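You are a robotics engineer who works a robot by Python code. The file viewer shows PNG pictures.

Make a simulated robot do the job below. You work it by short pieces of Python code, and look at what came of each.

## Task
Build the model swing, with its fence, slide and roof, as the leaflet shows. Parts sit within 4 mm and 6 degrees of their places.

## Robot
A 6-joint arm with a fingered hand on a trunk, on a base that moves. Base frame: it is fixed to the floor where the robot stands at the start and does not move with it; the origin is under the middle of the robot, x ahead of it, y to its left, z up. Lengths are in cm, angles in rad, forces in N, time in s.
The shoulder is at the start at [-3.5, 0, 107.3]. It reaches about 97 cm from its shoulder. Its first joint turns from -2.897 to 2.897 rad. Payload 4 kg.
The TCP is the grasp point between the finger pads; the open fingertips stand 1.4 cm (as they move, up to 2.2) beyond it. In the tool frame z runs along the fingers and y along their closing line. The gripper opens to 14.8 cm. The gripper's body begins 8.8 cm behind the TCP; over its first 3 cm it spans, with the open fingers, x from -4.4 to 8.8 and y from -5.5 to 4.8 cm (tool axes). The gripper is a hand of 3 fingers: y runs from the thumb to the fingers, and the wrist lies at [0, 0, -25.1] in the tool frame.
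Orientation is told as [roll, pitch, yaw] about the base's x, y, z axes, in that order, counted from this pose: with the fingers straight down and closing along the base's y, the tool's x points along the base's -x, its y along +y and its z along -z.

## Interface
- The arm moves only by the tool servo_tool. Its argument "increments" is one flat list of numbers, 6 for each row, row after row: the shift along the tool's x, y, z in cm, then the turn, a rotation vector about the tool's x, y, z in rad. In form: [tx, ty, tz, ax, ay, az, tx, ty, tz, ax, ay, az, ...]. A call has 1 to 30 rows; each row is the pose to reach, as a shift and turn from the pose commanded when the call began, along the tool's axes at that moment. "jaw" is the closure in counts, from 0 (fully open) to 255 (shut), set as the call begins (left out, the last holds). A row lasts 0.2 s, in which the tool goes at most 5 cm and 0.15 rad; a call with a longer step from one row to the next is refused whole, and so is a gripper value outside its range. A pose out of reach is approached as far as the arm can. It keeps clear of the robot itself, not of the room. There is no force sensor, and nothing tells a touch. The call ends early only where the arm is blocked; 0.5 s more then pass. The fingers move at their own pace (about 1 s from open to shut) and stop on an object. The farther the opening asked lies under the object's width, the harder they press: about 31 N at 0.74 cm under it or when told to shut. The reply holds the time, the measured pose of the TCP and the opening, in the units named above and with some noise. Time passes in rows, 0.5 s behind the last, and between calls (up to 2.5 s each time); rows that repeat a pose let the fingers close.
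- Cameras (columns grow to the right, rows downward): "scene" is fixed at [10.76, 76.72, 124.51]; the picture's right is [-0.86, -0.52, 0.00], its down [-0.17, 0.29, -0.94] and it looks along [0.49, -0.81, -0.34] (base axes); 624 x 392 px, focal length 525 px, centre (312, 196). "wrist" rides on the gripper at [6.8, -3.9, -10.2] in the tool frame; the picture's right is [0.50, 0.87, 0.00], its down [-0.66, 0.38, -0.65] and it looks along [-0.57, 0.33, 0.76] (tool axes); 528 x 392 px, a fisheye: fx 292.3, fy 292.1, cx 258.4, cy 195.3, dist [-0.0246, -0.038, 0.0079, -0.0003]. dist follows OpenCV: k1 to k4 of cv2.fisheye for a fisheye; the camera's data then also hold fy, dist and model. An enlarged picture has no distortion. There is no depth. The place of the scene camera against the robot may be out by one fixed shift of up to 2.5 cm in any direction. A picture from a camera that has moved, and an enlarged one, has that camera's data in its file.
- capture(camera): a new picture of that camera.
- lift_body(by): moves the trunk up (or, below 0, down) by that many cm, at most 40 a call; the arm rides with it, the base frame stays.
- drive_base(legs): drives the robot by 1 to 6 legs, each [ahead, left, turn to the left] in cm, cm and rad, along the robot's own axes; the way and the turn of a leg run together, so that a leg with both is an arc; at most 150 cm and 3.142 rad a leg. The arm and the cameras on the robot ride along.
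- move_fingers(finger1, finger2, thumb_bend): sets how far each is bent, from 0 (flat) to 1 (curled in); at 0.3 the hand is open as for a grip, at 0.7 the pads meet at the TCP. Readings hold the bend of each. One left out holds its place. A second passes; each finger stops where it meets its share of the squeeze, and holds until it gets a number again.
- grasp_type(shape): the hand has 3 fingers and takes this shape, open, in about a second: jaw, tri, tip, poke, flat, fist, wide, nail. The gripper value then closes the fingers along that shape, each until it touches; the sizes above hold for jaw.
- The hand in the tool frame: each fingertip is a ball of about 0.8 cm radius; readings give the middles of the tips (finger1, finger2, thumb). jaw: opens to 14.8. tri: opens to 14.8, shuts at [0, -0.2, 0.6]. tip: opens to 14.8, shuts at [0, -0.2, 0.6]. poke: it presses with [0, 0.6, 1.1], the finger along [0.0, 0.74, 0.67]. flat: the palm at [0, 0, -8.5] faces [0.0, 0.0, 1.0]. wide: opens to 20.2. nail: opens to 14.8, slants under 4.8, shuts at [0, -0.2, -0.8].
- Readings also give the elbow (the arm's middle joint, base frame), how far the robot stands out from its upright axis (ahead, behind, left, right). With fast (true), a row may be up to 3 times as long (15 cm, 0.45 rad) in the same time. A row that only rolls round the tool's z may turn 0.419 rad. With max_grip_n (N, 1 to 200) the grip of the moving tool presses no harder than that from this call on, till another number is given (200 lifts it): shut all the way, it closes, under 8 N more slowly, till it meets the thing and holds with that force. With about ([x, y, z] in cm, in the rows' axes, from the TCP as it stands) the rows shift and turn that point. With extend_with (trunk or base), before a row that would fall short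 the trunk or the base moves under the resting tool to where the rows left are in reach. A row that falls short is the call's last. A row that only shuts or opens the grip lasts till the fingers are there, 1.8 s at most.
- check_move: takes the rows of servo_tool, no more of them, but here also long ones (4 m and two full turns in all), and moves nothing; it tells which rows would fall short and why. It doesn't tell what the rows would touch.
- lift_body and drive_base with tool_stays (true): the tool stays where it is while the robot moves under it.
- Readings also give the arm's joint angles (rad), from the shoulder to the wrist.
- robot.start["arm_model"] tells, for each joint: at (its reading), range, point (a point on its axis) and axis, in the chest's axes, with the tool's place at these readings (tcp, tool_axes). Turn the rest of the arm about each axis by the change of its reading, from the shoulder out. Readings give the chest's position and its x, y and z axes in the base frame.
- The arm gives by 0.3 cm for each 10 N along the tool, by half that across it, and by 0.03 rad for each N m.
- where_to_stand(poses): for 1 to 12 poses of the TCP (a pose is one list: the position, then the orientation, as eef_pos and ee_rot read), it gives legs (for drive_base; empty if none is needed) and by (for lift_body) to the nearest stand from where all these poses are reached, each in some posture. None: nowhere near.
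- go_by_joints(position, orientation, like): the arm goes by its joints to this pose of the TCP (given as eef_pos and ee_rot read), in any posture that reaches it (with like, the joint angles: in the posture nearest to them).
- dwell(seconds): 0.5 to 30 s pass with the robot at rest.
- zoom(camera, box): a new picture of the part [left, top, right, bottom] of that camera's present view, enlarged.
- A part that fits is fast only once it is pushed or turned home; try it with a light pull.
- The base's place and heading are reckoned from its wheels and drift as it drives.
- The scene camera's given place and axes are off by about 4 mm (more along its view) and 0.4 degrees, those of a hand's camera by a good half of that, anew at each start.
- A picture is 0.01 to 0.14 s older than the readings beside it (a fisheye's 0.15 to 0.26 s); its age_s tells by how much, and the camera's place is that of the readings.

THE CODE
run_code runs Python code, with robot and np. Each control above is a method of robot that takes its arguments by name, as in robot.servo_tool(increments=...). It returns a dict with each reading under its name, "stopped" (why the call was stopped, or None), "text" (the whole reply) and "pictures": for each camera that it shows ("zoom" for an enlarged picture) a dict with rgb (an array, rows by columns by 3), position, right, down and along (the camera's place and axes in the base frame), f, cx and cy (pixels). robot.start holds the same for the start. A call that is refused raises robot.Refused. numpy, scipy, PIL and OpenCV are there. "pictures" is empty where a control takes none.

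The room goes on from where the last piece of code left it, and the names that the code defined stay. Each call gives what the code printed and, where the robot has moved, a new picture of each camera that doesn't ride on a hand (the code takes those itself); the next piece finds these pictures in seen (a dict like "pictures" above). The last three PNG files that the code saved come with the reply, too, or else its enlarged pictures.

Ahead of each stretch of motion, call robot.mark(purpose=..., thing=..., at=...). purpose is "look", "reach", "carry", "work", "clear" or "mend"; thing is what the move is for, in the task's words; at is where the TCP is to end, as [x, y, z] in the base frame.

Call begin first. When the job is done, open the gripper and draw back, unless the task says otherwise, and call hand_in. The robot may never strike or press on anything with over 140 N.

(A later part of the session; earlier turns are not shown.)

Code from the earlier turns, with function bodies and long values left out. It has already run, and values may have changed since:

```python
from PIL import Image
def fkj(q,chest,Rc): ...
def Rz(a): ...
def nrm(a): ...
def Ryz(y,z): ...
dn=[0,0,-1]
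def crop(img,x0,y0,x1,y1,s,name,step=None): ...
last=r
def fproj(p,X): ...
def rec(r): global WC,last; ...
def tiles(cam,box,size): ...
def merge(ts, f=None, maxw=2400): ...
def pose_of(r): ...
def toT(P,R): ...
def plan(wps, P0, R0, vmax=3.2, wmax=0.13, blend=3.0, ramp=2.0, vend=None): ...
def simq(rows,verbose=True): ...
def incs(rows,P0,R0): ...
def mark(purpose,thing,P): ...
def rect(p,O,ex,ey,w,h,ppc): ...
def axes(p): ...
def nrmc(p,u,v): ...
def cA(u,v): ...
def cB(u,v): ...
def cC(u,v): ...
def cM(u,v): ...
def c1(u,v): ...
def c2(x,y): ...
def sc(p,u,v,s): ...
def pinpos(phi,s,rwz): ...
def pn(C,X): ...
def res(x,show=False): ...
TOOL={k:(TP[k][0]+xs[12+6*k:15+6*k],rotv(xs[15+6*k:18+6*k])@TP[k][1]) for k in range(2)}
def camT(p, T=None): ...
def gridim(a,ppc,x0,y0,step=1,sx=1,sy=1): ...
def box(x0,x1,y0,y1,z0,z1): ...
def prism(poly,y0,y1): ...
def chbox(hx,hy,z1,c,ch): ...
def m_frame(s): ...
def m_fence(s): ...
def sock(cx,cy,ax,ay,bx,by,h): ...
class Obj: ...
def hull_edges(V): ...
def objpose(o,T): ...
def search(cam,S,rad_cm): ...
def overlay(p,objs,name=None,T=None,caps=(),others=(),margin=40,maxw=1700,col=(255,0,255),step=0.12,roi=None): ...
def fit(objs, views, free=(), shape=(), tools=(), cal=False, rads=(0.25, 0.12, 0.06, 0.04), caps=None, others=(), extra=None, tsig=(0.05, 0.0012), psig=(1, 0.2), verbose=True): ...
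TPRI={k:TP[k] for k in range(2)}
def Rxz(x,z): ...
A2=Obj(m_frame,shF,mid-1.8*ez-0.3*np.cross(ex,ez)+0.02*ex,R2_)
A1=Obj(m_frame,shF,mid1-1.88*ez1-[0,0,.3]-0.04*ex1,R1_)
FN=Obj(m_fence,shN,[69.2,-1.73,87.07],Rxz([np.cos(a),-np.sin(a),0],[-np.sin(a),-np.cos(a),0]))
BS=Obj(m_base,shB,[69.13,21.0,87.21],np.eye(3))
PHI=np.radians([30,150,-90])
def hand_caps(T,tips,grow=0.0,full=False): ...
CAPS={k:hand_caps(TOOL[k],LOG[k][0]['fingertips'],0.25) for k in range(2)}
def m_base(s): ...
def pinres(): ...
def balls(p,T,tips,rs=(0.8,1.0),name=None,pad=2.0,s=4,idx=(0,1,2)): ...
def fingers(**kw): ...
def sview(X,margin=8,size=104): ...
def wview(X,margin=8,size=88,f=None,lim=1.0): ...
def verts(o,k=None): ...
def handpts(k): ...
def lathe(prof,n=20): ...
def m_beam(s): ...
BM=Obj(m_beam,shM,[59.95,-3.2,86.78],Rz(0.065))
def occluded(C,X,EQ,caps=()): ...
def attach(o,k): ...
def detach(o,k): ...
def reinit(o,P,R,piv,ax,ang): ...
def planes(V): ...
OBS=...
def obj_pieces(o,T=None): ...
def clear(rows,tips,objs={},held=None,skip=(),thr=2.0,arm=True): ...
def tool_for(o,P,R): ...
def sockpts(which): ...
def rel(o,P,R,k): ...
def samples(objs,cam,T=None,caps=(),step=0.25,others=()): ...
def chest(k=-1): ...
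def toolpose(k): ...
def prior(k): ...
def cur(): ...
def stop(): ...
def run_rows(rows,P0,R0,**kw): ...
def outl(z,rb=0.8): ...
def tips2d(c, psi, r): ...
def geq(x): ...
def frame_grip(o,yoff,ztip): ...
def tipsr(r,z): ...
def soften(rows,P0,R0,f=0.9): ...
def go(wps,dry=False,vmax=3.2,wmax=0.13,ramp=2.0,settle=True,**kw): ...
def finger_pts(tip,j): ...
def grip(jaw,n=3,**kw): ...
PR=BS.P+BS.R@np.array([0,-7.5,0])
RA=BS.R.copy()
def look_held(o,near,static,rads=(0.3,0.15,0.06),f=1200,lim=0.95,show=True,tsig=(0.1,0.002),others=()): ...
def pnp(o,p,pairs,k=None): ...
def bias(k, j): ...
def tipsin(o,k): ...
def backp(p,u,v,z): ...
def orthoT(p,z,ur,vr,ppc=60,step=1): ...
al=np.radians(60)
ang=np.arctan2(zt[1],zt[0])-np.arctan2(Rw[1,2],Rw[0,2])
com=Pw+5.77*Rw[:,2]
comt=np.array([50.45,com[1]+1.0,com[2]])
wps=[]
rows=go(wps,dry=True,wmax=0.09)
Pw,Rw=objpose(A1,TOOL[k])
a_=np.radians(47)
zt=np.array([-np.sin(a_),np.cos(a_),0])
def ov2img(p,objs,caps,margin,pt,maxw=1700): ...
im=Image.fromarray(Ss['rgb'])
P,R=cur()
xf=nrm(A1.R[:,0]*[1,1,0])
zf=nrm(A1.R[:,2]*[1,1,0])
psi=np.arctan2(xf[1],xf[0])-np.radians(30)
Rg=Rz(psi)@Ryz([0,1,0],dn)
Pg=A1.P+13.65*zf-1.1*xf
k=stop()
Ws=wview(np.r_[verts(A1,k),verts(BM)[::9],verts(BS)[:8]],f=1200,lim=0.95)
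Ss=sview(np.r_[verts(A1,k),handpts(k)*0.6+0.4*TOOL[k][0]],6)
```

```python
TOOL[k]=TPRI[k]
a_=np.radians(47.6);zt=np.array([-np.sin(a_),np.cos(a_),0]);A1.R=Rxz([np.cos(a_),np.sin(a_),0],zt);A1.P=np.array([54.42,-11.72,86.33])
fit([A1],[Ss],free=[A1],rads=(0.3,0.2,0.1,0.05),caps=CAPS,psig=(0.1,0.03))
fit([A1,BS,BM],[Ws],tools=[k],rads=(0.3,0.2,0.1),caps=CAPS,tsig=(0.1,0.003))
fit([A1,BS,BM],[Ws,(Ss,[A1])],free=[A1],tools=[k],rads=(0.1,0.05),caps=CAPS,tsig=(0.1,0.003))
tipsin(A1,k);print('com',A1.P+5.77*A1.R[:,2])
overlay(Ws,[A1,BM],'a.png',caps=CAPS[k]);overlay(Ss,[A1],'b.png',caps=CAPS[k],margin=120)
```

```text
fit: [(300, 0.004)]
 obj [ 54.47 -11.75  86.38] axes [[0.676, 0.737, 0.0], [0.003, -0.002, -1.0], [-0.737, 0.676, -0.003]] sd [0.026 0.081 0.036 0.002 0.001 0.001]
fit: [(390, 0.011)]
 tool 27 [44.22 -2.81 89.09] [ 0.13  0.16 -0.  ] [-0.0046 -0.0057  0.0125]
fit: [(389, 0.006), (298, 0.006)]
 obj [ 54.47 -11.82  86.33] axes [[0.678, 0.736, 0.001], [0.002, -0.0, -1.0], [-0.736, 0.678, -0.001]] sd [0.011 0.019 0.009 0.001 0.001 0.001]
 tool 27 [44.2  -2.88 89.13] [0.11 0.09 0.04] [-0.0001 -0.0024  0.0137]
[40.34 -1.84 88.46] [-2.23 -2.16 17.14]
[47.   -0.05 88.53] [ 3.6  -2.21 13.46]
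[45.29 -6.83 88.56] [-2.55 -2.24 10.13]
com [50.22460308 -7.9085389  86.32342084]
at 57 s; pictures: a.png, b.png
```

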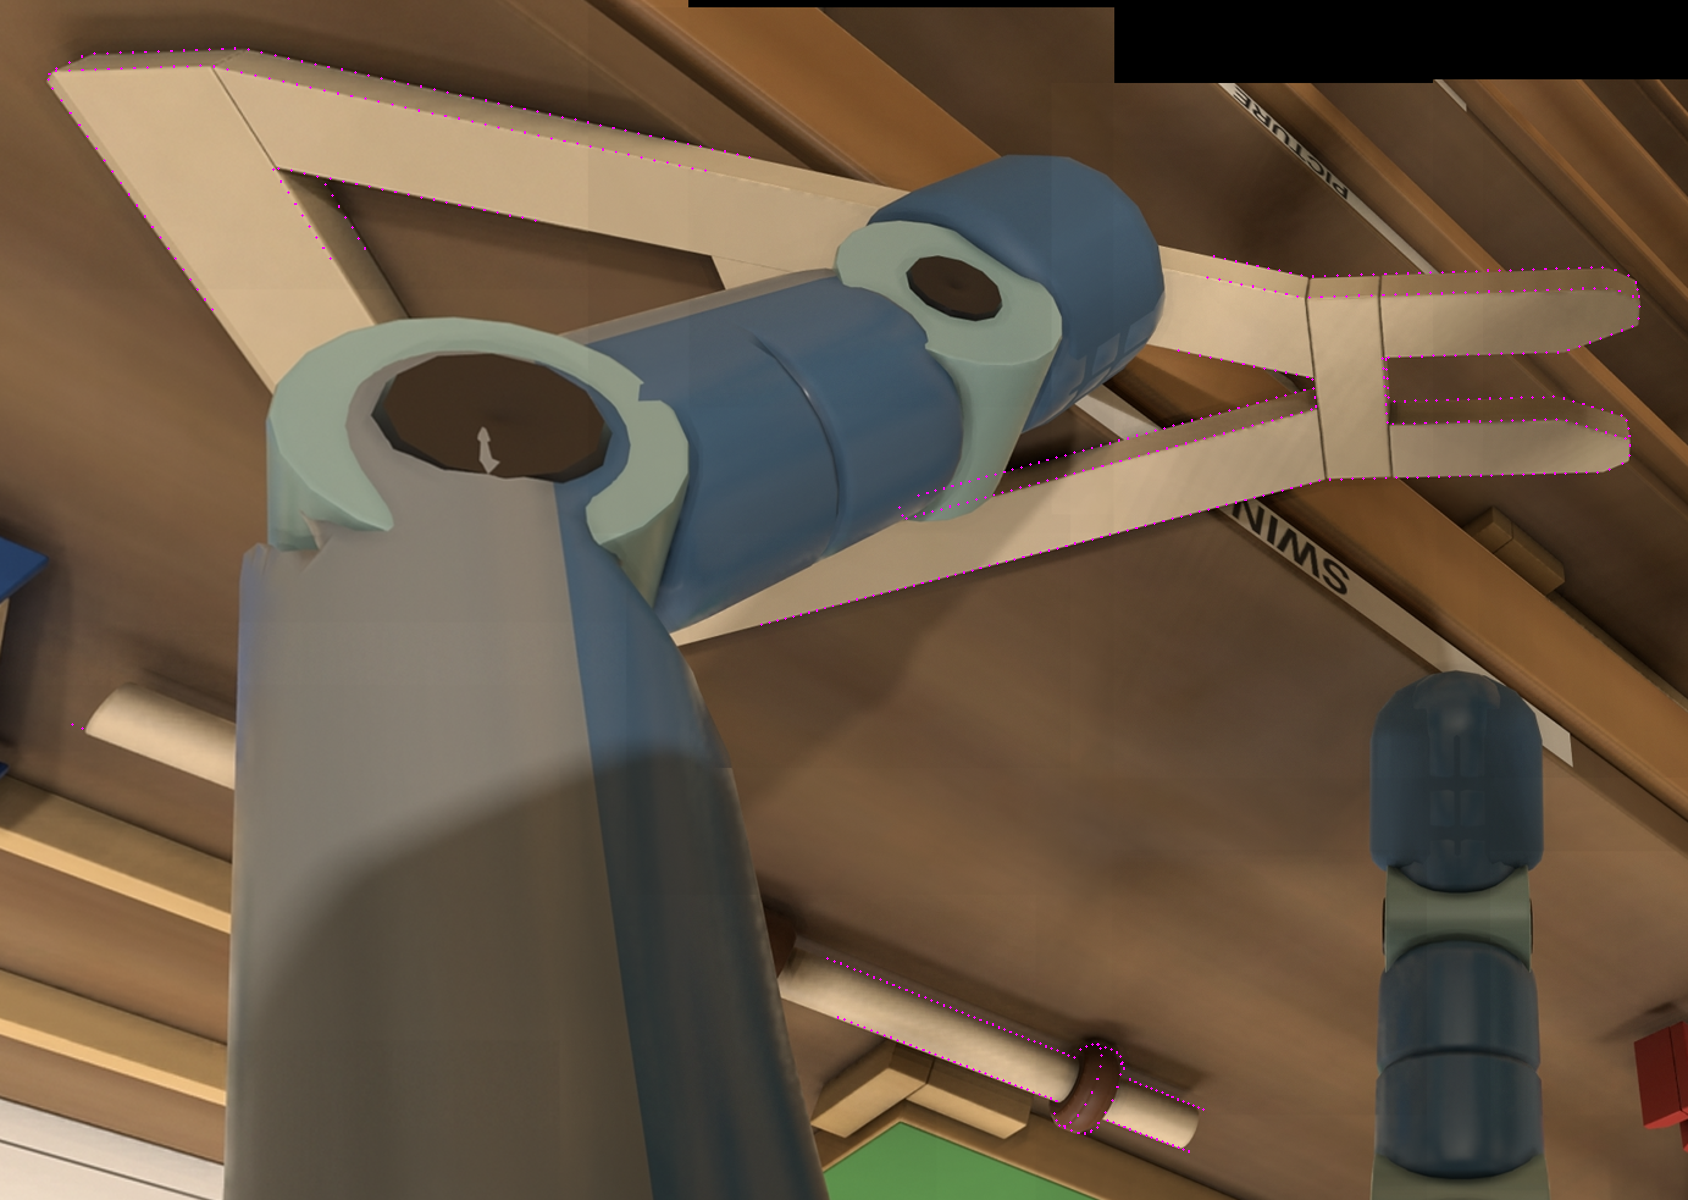

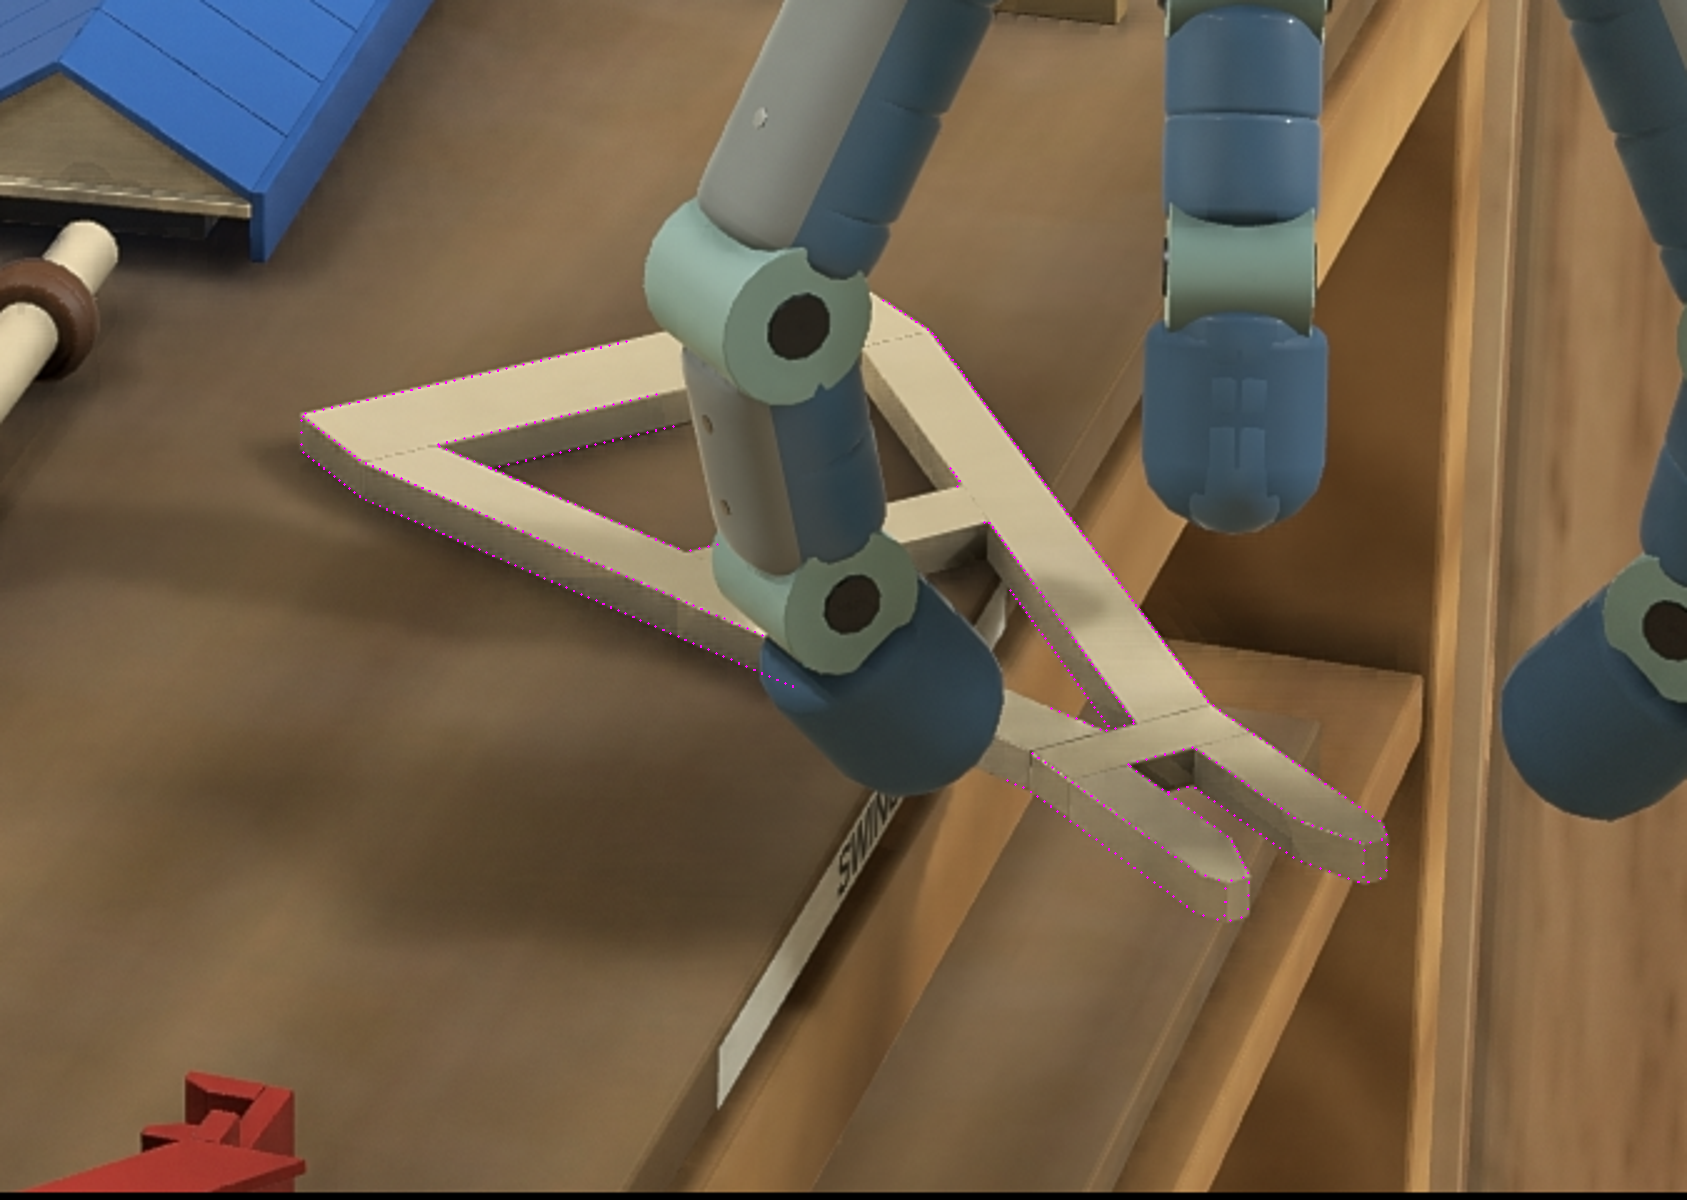

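```python
TOOL[k]=(0.5*(TOOL[k][0]+TPRI[k][0]),TPRI[k][1])
xf=nrm(A1.R[:,0]*[1,1,0]);zf=nrm(A1.R[:,2]*[1,1,0])
psi=np.arctan2(xf[1],xf[0])-np.radians(30);Rg=Rz(psi)@Ryz([0,1,0],dn)
Pg=A1.P+13.6*zf-1.15*xf;Pg[2]=86.88
r=go([(Pg+[0,0,1.4],Rg,0.9),(Pg,Rg,0.6)],ramp=1.5)
k=stop()
Ws=wview(np.r_[verts(A1,k),verts(BM)[::9],verts(BS)[:8]],f=1200,lim=0.95);Ss=sview(np.r_[verts(A1,k),handpts(k)*0.6+0.4*TOOL[k][0]],6)
fit([A1,BS,BM],[Ws],tools=[k],rads=(0.3,0.2,0.1,0.05),caps=CAPS,tsig=(0.1,0.003))
tipsin(A1,k)
overlay(Ws,[A1],'a.png',caps=CAPS[k]);overlay(Ss,[A1],'b.png',caps=CAPS[k],margin=120)
```

```text
rows 7 ikerr 0.00 margins [2.74 1.59 0.22 2.8  1.48 1.27] max dq [0.01 0.01 0.01 0.01 0.02 0.05] qend [-0.11  0.17  0.    2.35 -0.04  0.45 -1.73]
t 58.4 at [43.47 -3.38 87.05] err [-0.22  0.07  0.17] [ 0.005  0.002 -0.003] w 6.34 bend [0.53, 0.53, 0.53] chest z 107.79
fit: [(319, 0.003)]
 tool 28 [43.54 -3.3  87.09] [0.07 0.08 0.04] [ 0.0036  0.0019 -0.0014]
[39.64 -2.37 86.48] [-3.1  -0.18 17.3 ]
[46.25 -0.37 86.52] [ 2.85 -0.2  13.8 ]
[44.74 -7.2  86.44] [-3.2  -0.13 10.28]
at 58 s; pictures: scene, a.png, b.png
```

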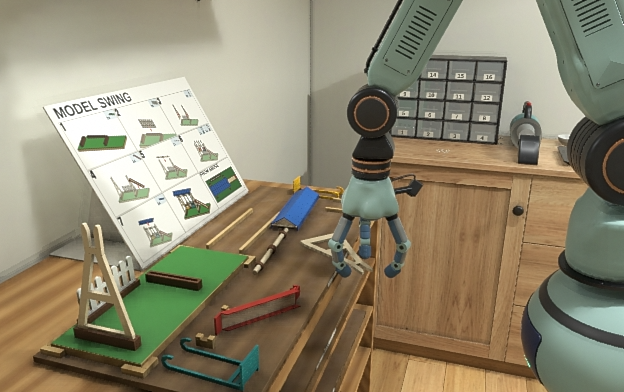

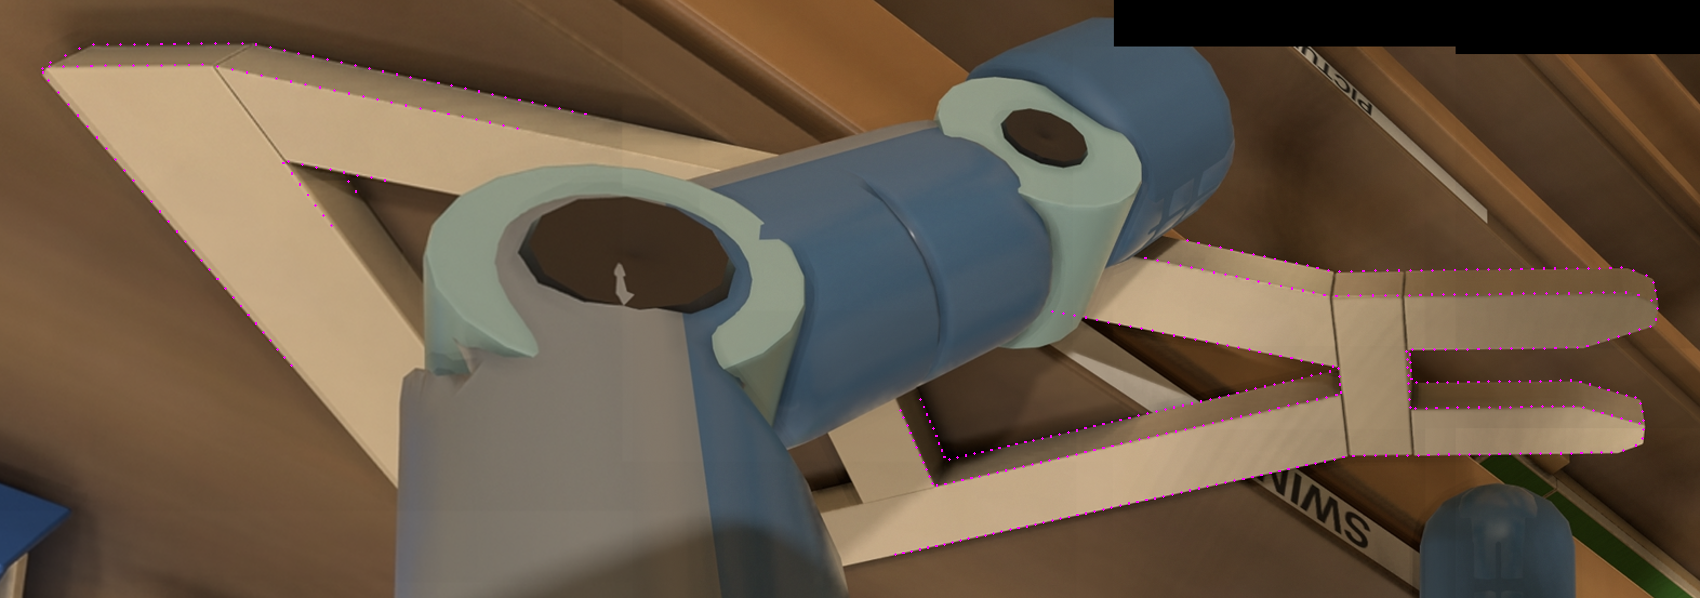

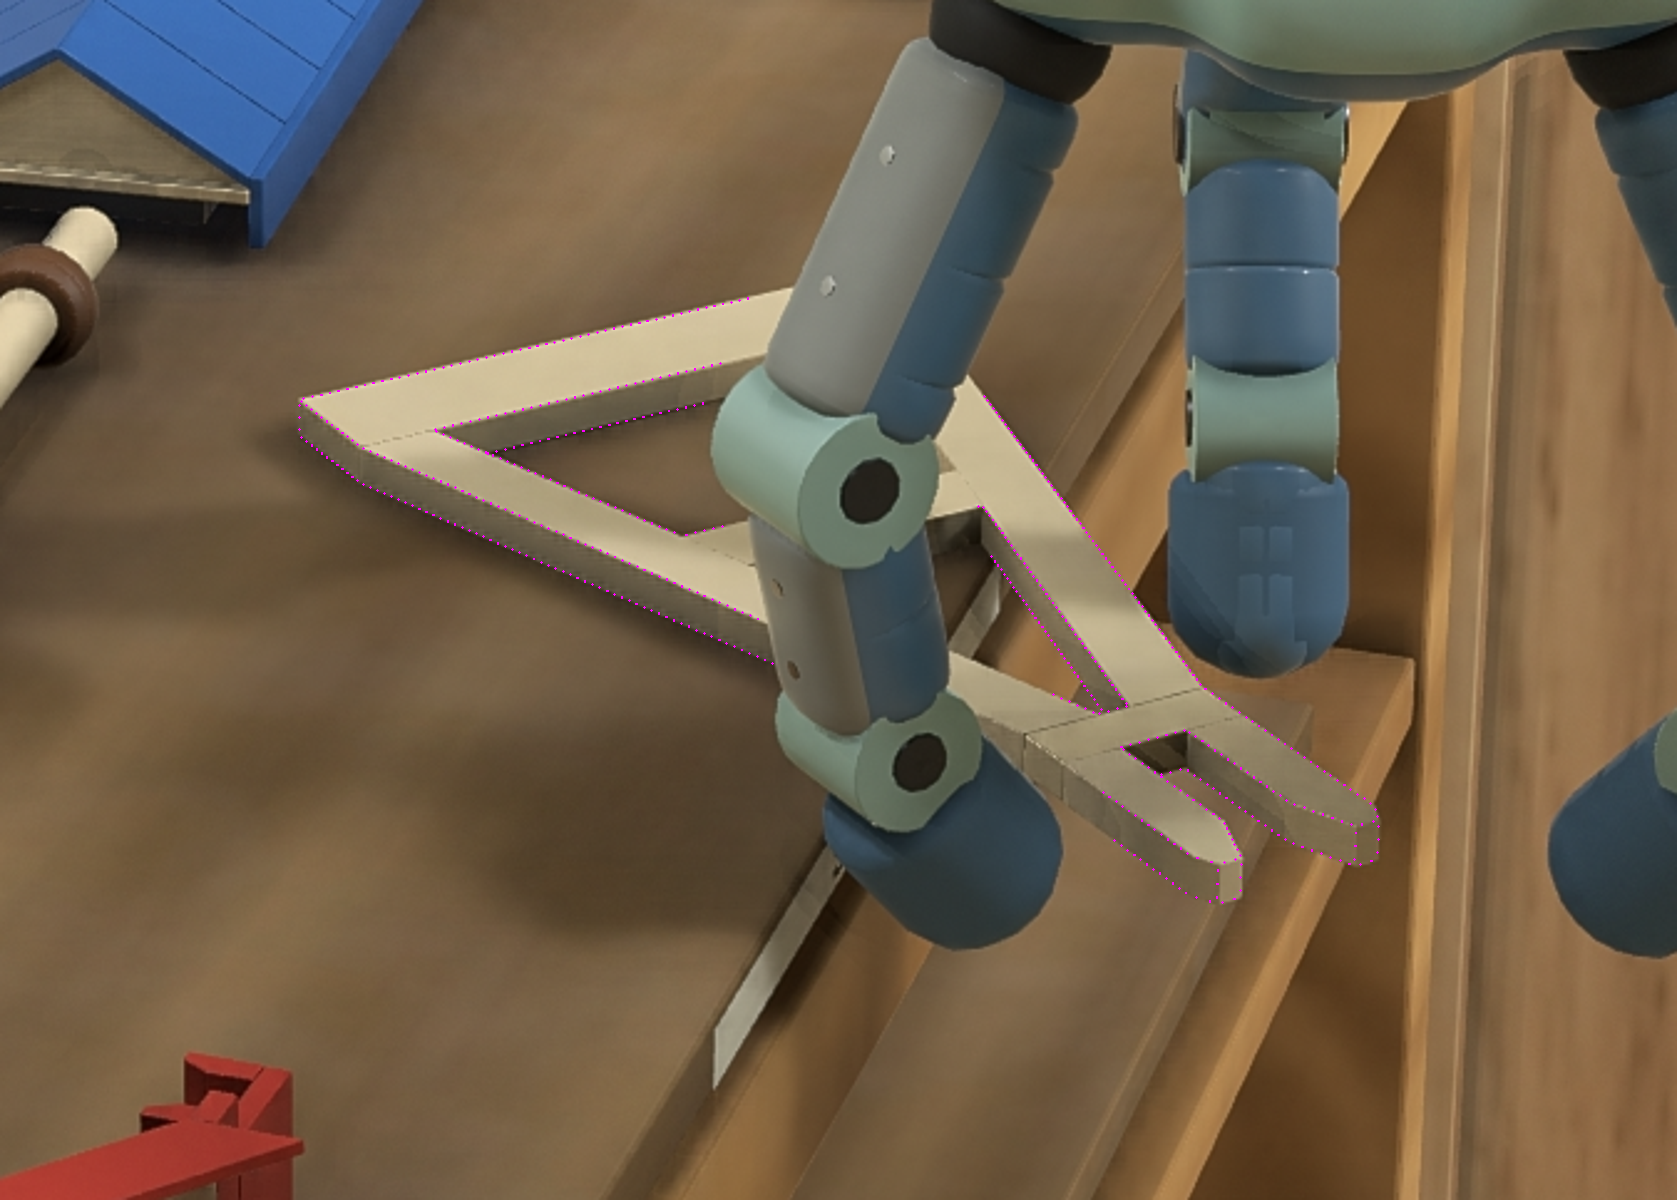

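```python
P,R=cur()
r=go([(P-0.22*zf+[0,0,-0.24],R,0.25)],ramp=0.3,settle=False)
r=fingers(finger1=0.652,thumb_bend=0.652,finger2=0.555)
k=stop()
Ws=wview(np.r_[verts(A1,k),verts(BM)[::9],verts(BS)[:8]],f=1200,lim=0.95);Ss=sview(np.r_[verts(A1,k),handpts(k)*0.6+0.4*TOOL[k][0]],6)
fit([A1,BS,BM],[Ws,(Ss,[A1])],free=[A1],tools=[k],rads=(0.3,0.2,0.1,0.05),caps=CAPS,tsig=(0.1,0.003))
tipsin(A1,k)
overlay(Ws,[A1],'a.png',caps=CAPS[k]);overlay(Ss,[A1],'b.png',caps=CAPS[k],margin=120)
```

```text
rows 2 ikerr 0.00 margins [2.76 1.63 0.21 2.84 1.55 1.25] max dq [0.   0.   0.   0.01 0.   0.01] qend [-0.1   0.17  0.    2.35 -0.02  0.46 -1.76]
t 59.1 at [43.63 -3.53 86.71] err [-0.07 -0.09 -0.14] [-0.003 -0.002  0.   ] w 6.34 bend [0.53, 0.53, 0.53] chest z 107.79
None [0.59, 0.55, 0.64] [[2.26, 1.27, 0.71], [-3.07, 1.8, 0.58], [-0.03, -1.87, 0.57]] 2.53 fingers
fit: [(333, 0.005), (273, 0.005)]
 obj [ 54.5  -11.87  86.32] axes [[0.676, 0.737, -0.0], [0.002, -0.002, -1.0], [-0.737, 0.676, -0.003]] sd [0.011 0.018 0.009 0.001 0.001 0.001]
 tool 30 [43.68 -3.53 86.77] [0.04 0.   0.05] [0.0053 0.0008 0.0036]
[41.14 -2.98 86.07] [-2.48  0.2  15.85]
[46.07 -0.89 86.21] [ 2.4   0.06 13.64]
[44.27 -5.3  86.18] [-2.07  0.1  11.99]
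at 60 s; pictures: scene, a.png, b.png
```

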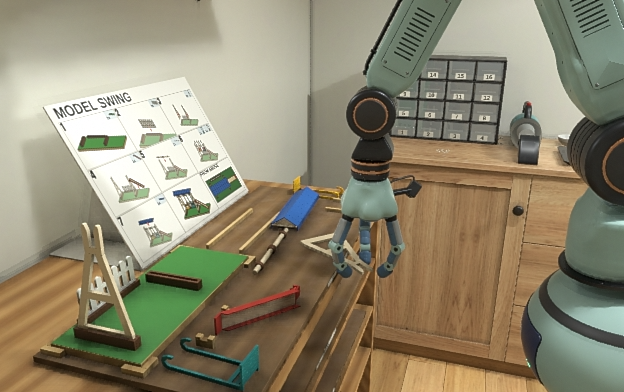

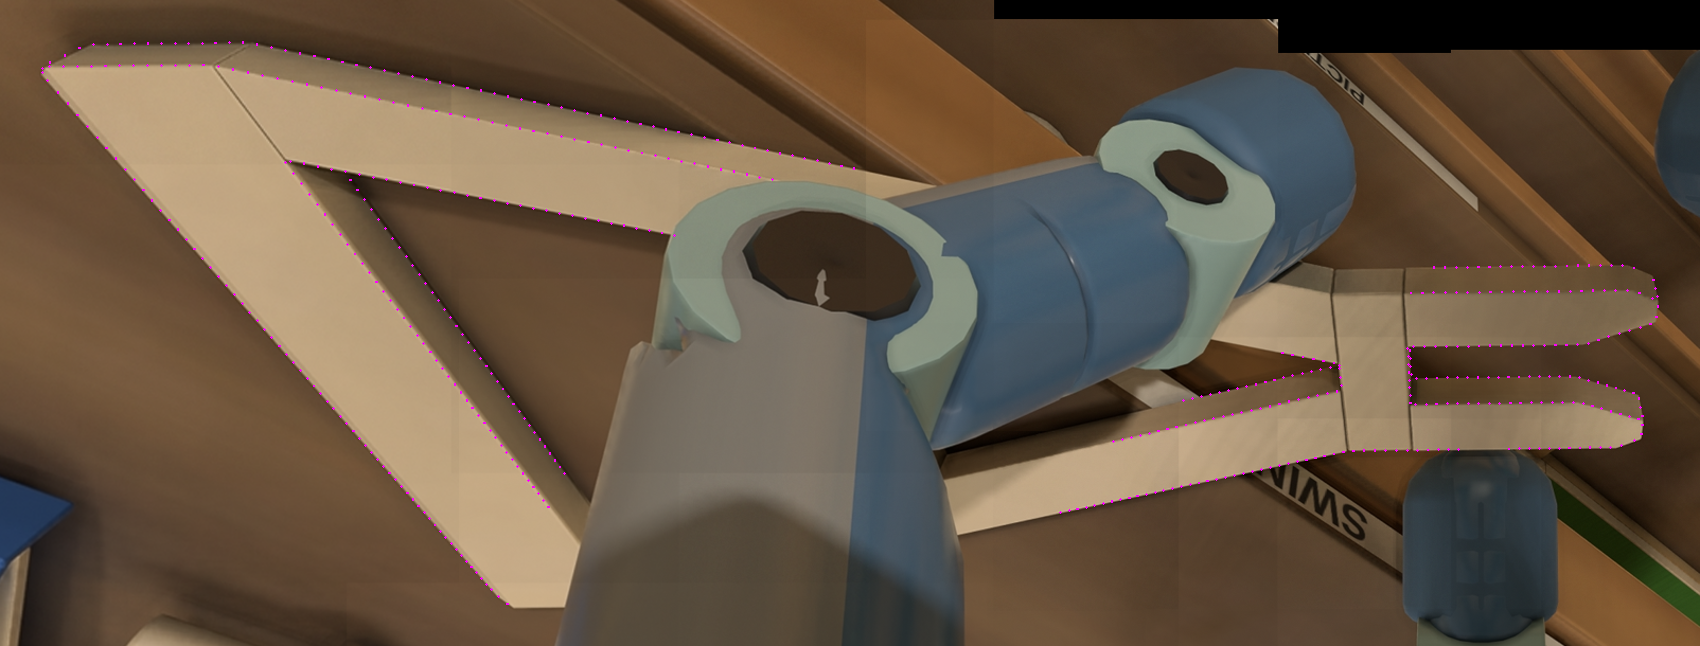

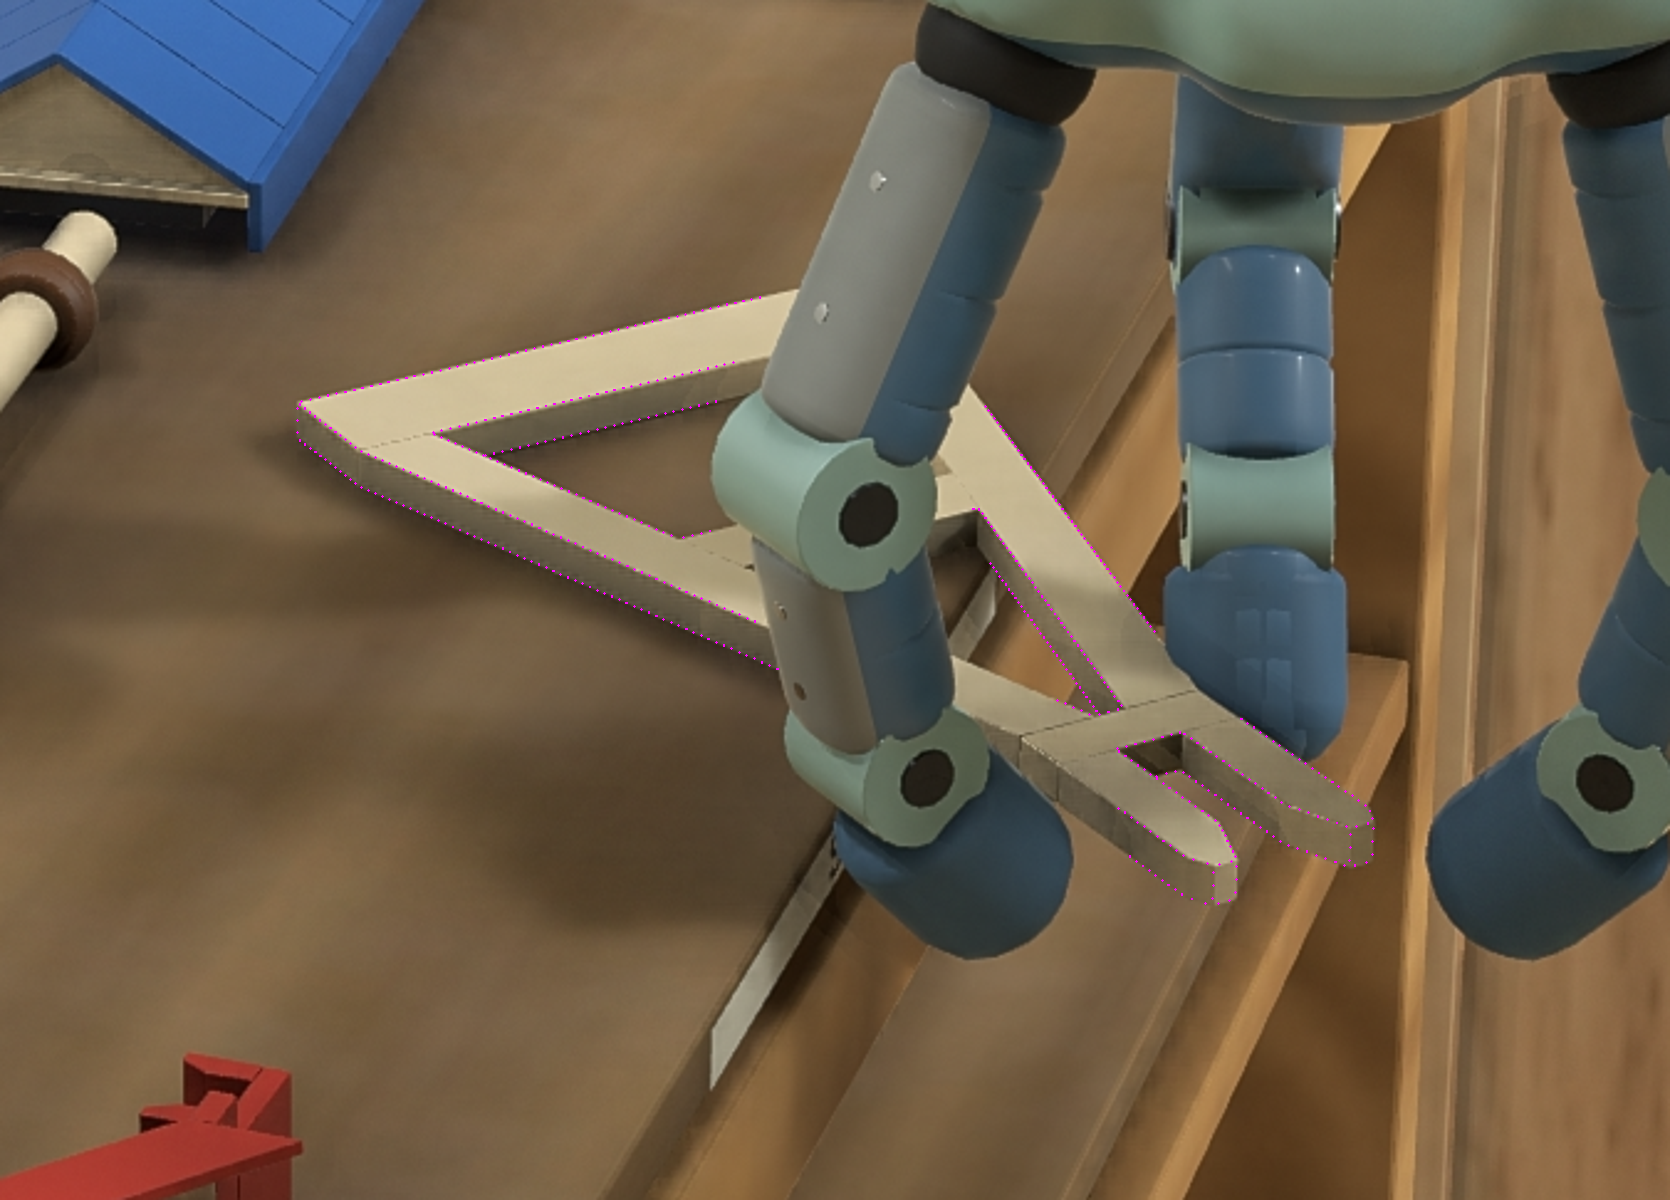

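```python
r=fingers(finger1=0.655,thumb_bend=0.655,finger2=0.57)
print(r['bend'])
if r['bend'][0]>=0.63: r=fingers(finger2=0.605)
k=stop()
Ws=wview(np.r_[verts(A1,k),verts(BM)[::9],verts(BS)[:8]],f=1200,lim=0.95);Ss=sview(np.r_[verts(A1,k),handpts(k)*0.6+0.4*TOOL[k][0]],6)
fit([A1,BS,BM],[Ws,(Ss,[A1])],free=[A1],tools=[k],rads=(0.3,0.2,0.1,0.05),caps=CAPS,tsig=(0.1,0.003))
tipsin(A1,k)
overlay(Ws,[A1],'a.png',caps=CAPS[k]);overlay(Ss,[A1],'b.png',caps=CAPS[k],margin=120)
```

```text
None [0.65, 0.56, 0.65] [[1.54, 0.91, 0.65], [-2.87, 1.69, 0.52], [-0.06, -1.79, 0.6]] 1.5 fingers
[0.65, 0.56, 0.65]
None [0.65, 0.59, 0.65] [[1.65, 0.77, 0.55], [-2.44, 1.41, 0.64], [-0.04, -1.88, 0.6]] 1.49 fingers
fit: [(316, 0.006), (239, 0.005)]
 obj [ 54.58 -11.77  86.35] axes [[0.661, 0.751, 0.001], [0.004, -0.002, -1.0], [-0.751, 0.661, -0.004]] sd [0.012 0.02  0.01  0.001 0.001 0.001]
 tool 32 [43.69 -3.48 86.78] [0.05 0.05 0.06] [0.0051 0.0018 0.0022]
[41.88 -3.23 86.24] [-1.98  0.04 15.18]
[45.6  -1.4  86.15] [ 1.84  0.14 13.6 ]
[44.28 -5.25 86.16] [-1.92  0.14 12.04]
at 63 s; pictures: scene, a.png, b.png
```

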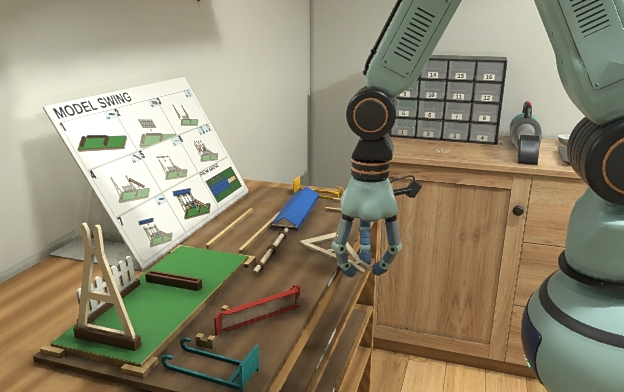

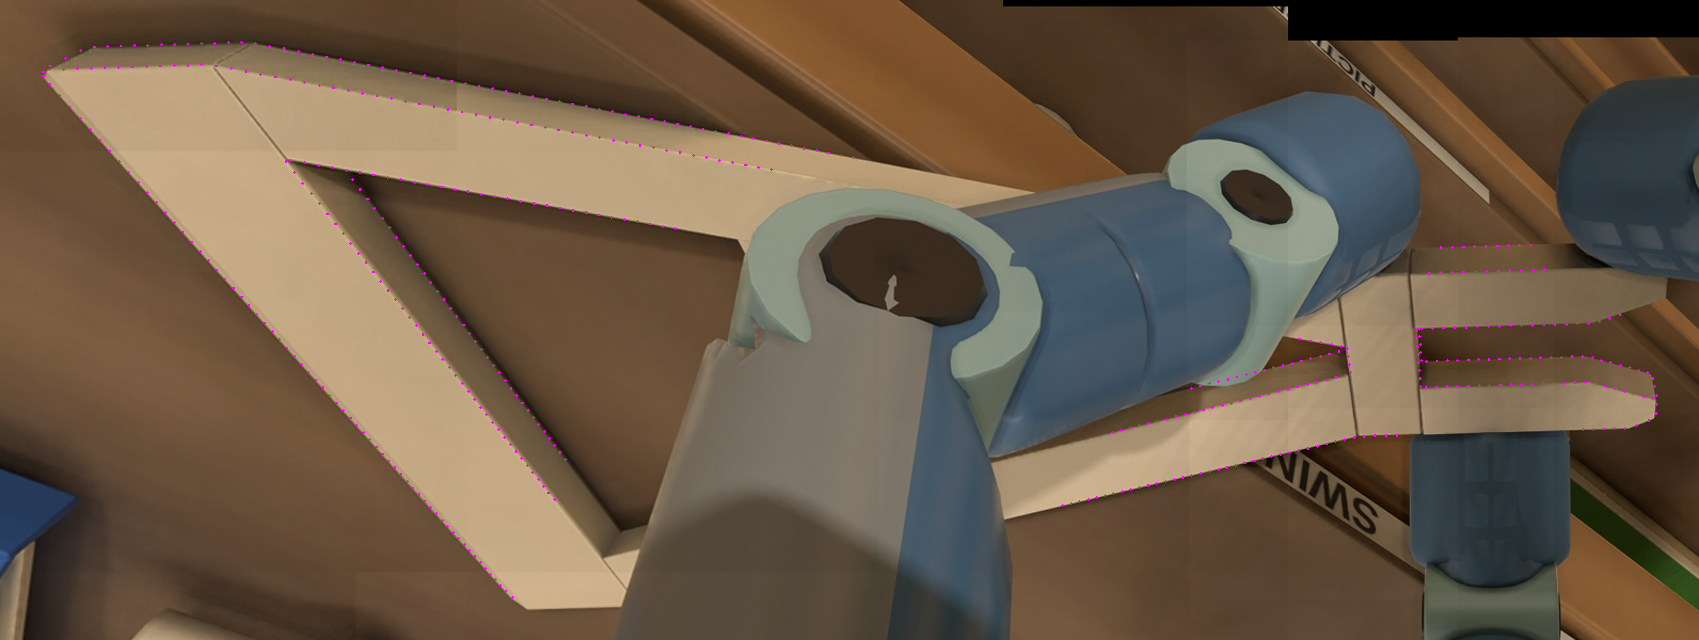

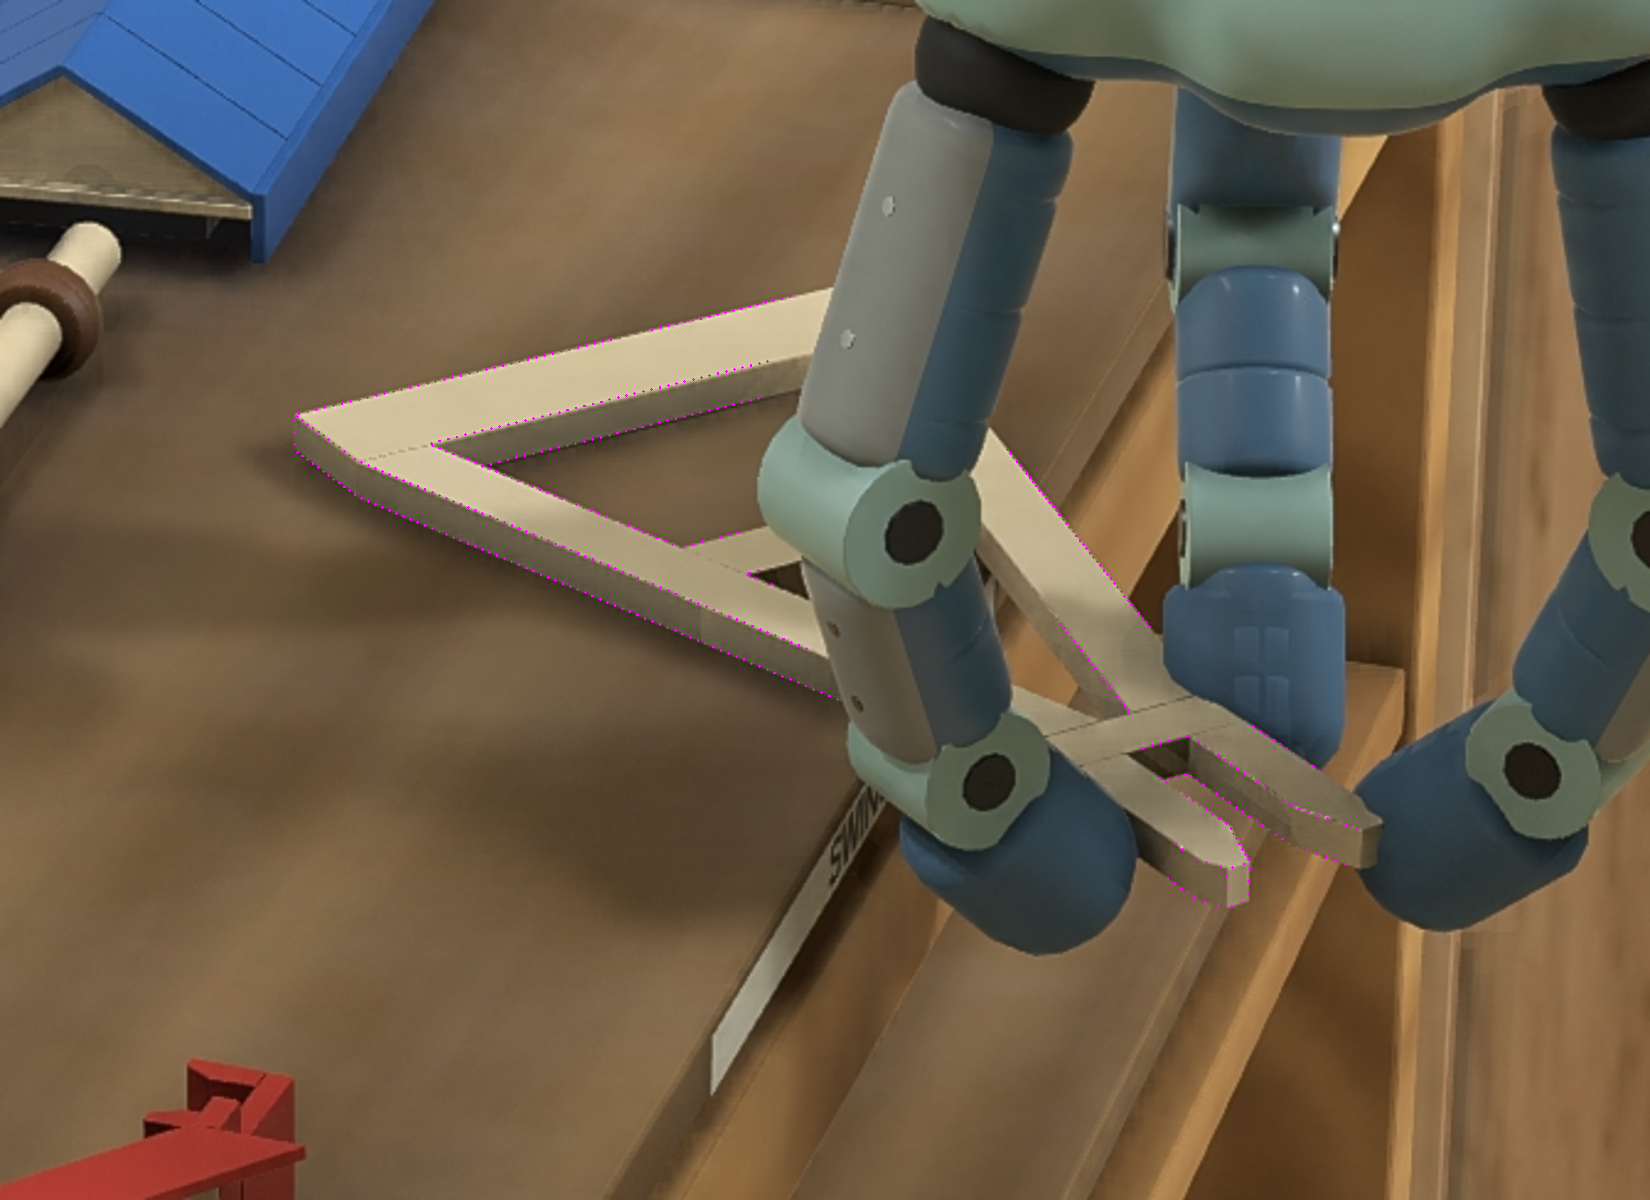

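```python
attach(A1,k)
Pt,Rt=tool_for(A1,PR+[0,0,2.3],RA);print(Pt,Rt.T.round(2))
P,R=cur()
mark('carry','frame',Pt-[0,0,2.3])
wps=[(P+[0.5,0,1.5],R,1.0),(P+[7,1,6],Rz(-0.35)@R,2.2)]
OB=dict(BS=BS,FN=FN,BM=BM,A2=A2)
rows=go(wps,dry=True,wmax=0.1);clear(rows[1:],last['fingertips'],OB,A1,thr=2.5,skip=('tray','table'))
r=go(wps,wmax=0.1);print(last['fingertips'])
k=stop()
Ws=wview(np.r_[verts(A1,k)],f=1200,lim=0.95);Ss=sview(np.r_[verts(A1,k),verts(A1,k)-[0,0,3]],8)
fit([A1],[Ws,Ss],free=[A1],tools=[k],rads=(0.4,0.25,0.1,0.05),caps=CAPS,tsig=(0.1,0.003))
tipsin(A1,k)
overlay(Ws,[A1],'a.png',caps=CAPS[k]);overlay(Ss,[A1],'b.png',caps=CAPS[k],margin=120)
```

```text
[ 68.1037566   13.15874591 103.22710141] [[-0.86 -0.01  0.52]
 [ 0.52 -0.01  0.86]
 [ 0.    1.    0.01]]
rows 9 ikerr 0.00 margins [2.75 1.61 0.22 2.84 1.29 1.24] max dq [0.   0.01 0.06 0.01 0.05 0.09] qend [-0.11  0.17  0.    2.09 -0.01  0.72 -1.41]
clearance: {('BM', 'held'): (2.02, 2, 'held'), ('roof', 'held'): (1.49, 3, 'held')}
rows 9 ikerr 0.00 margins [2.75 1.61 0.22 2.84 1.29 1.24] max dq [0.   0.01 0.06 0.01 0.05 0.09] qend [-0.11  0.17  0.    2.09 -0.01  0.72 -1.41]
t 64.7 at [50.87 -2.59 92.79] err [ 0.18 -0.12  0.01] [-0.003 -0.003  0.002] w 1.46 bend [0.65, 0.59, 0.65] chest z 107.79
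[[1.35, 0.99, 0.63], [-2.5, 1.36, 0.72], [-0.06, -1.7, 0.62]]
fit: [(102, 0.014), (151, 0.019)]
 obj [ -7.7  -11.35   0.36] axes [[-0.869, 0.494, 0.002], [-0.002, -0.009, 1.0], [0.494, 0.869, 0.008]] sd [0.024 0.015 0.015 0.003 0.004 0.002]
 tool 33 [50.8  -2.61 92.87] [-0.06 -0.02  0.08] [-0.0025 -0.0003  0.002 ]
[49.5  -1.56 92.24] [-1.77  0.14 15.2 ]
[53.36 -1.36 92.17] [ 1.76  0.24 13.62]
[50.79 -4.31 92.24] [-1.87  0.16 12.16]
at 65 s; pictures: scene, a.png, b.png
```

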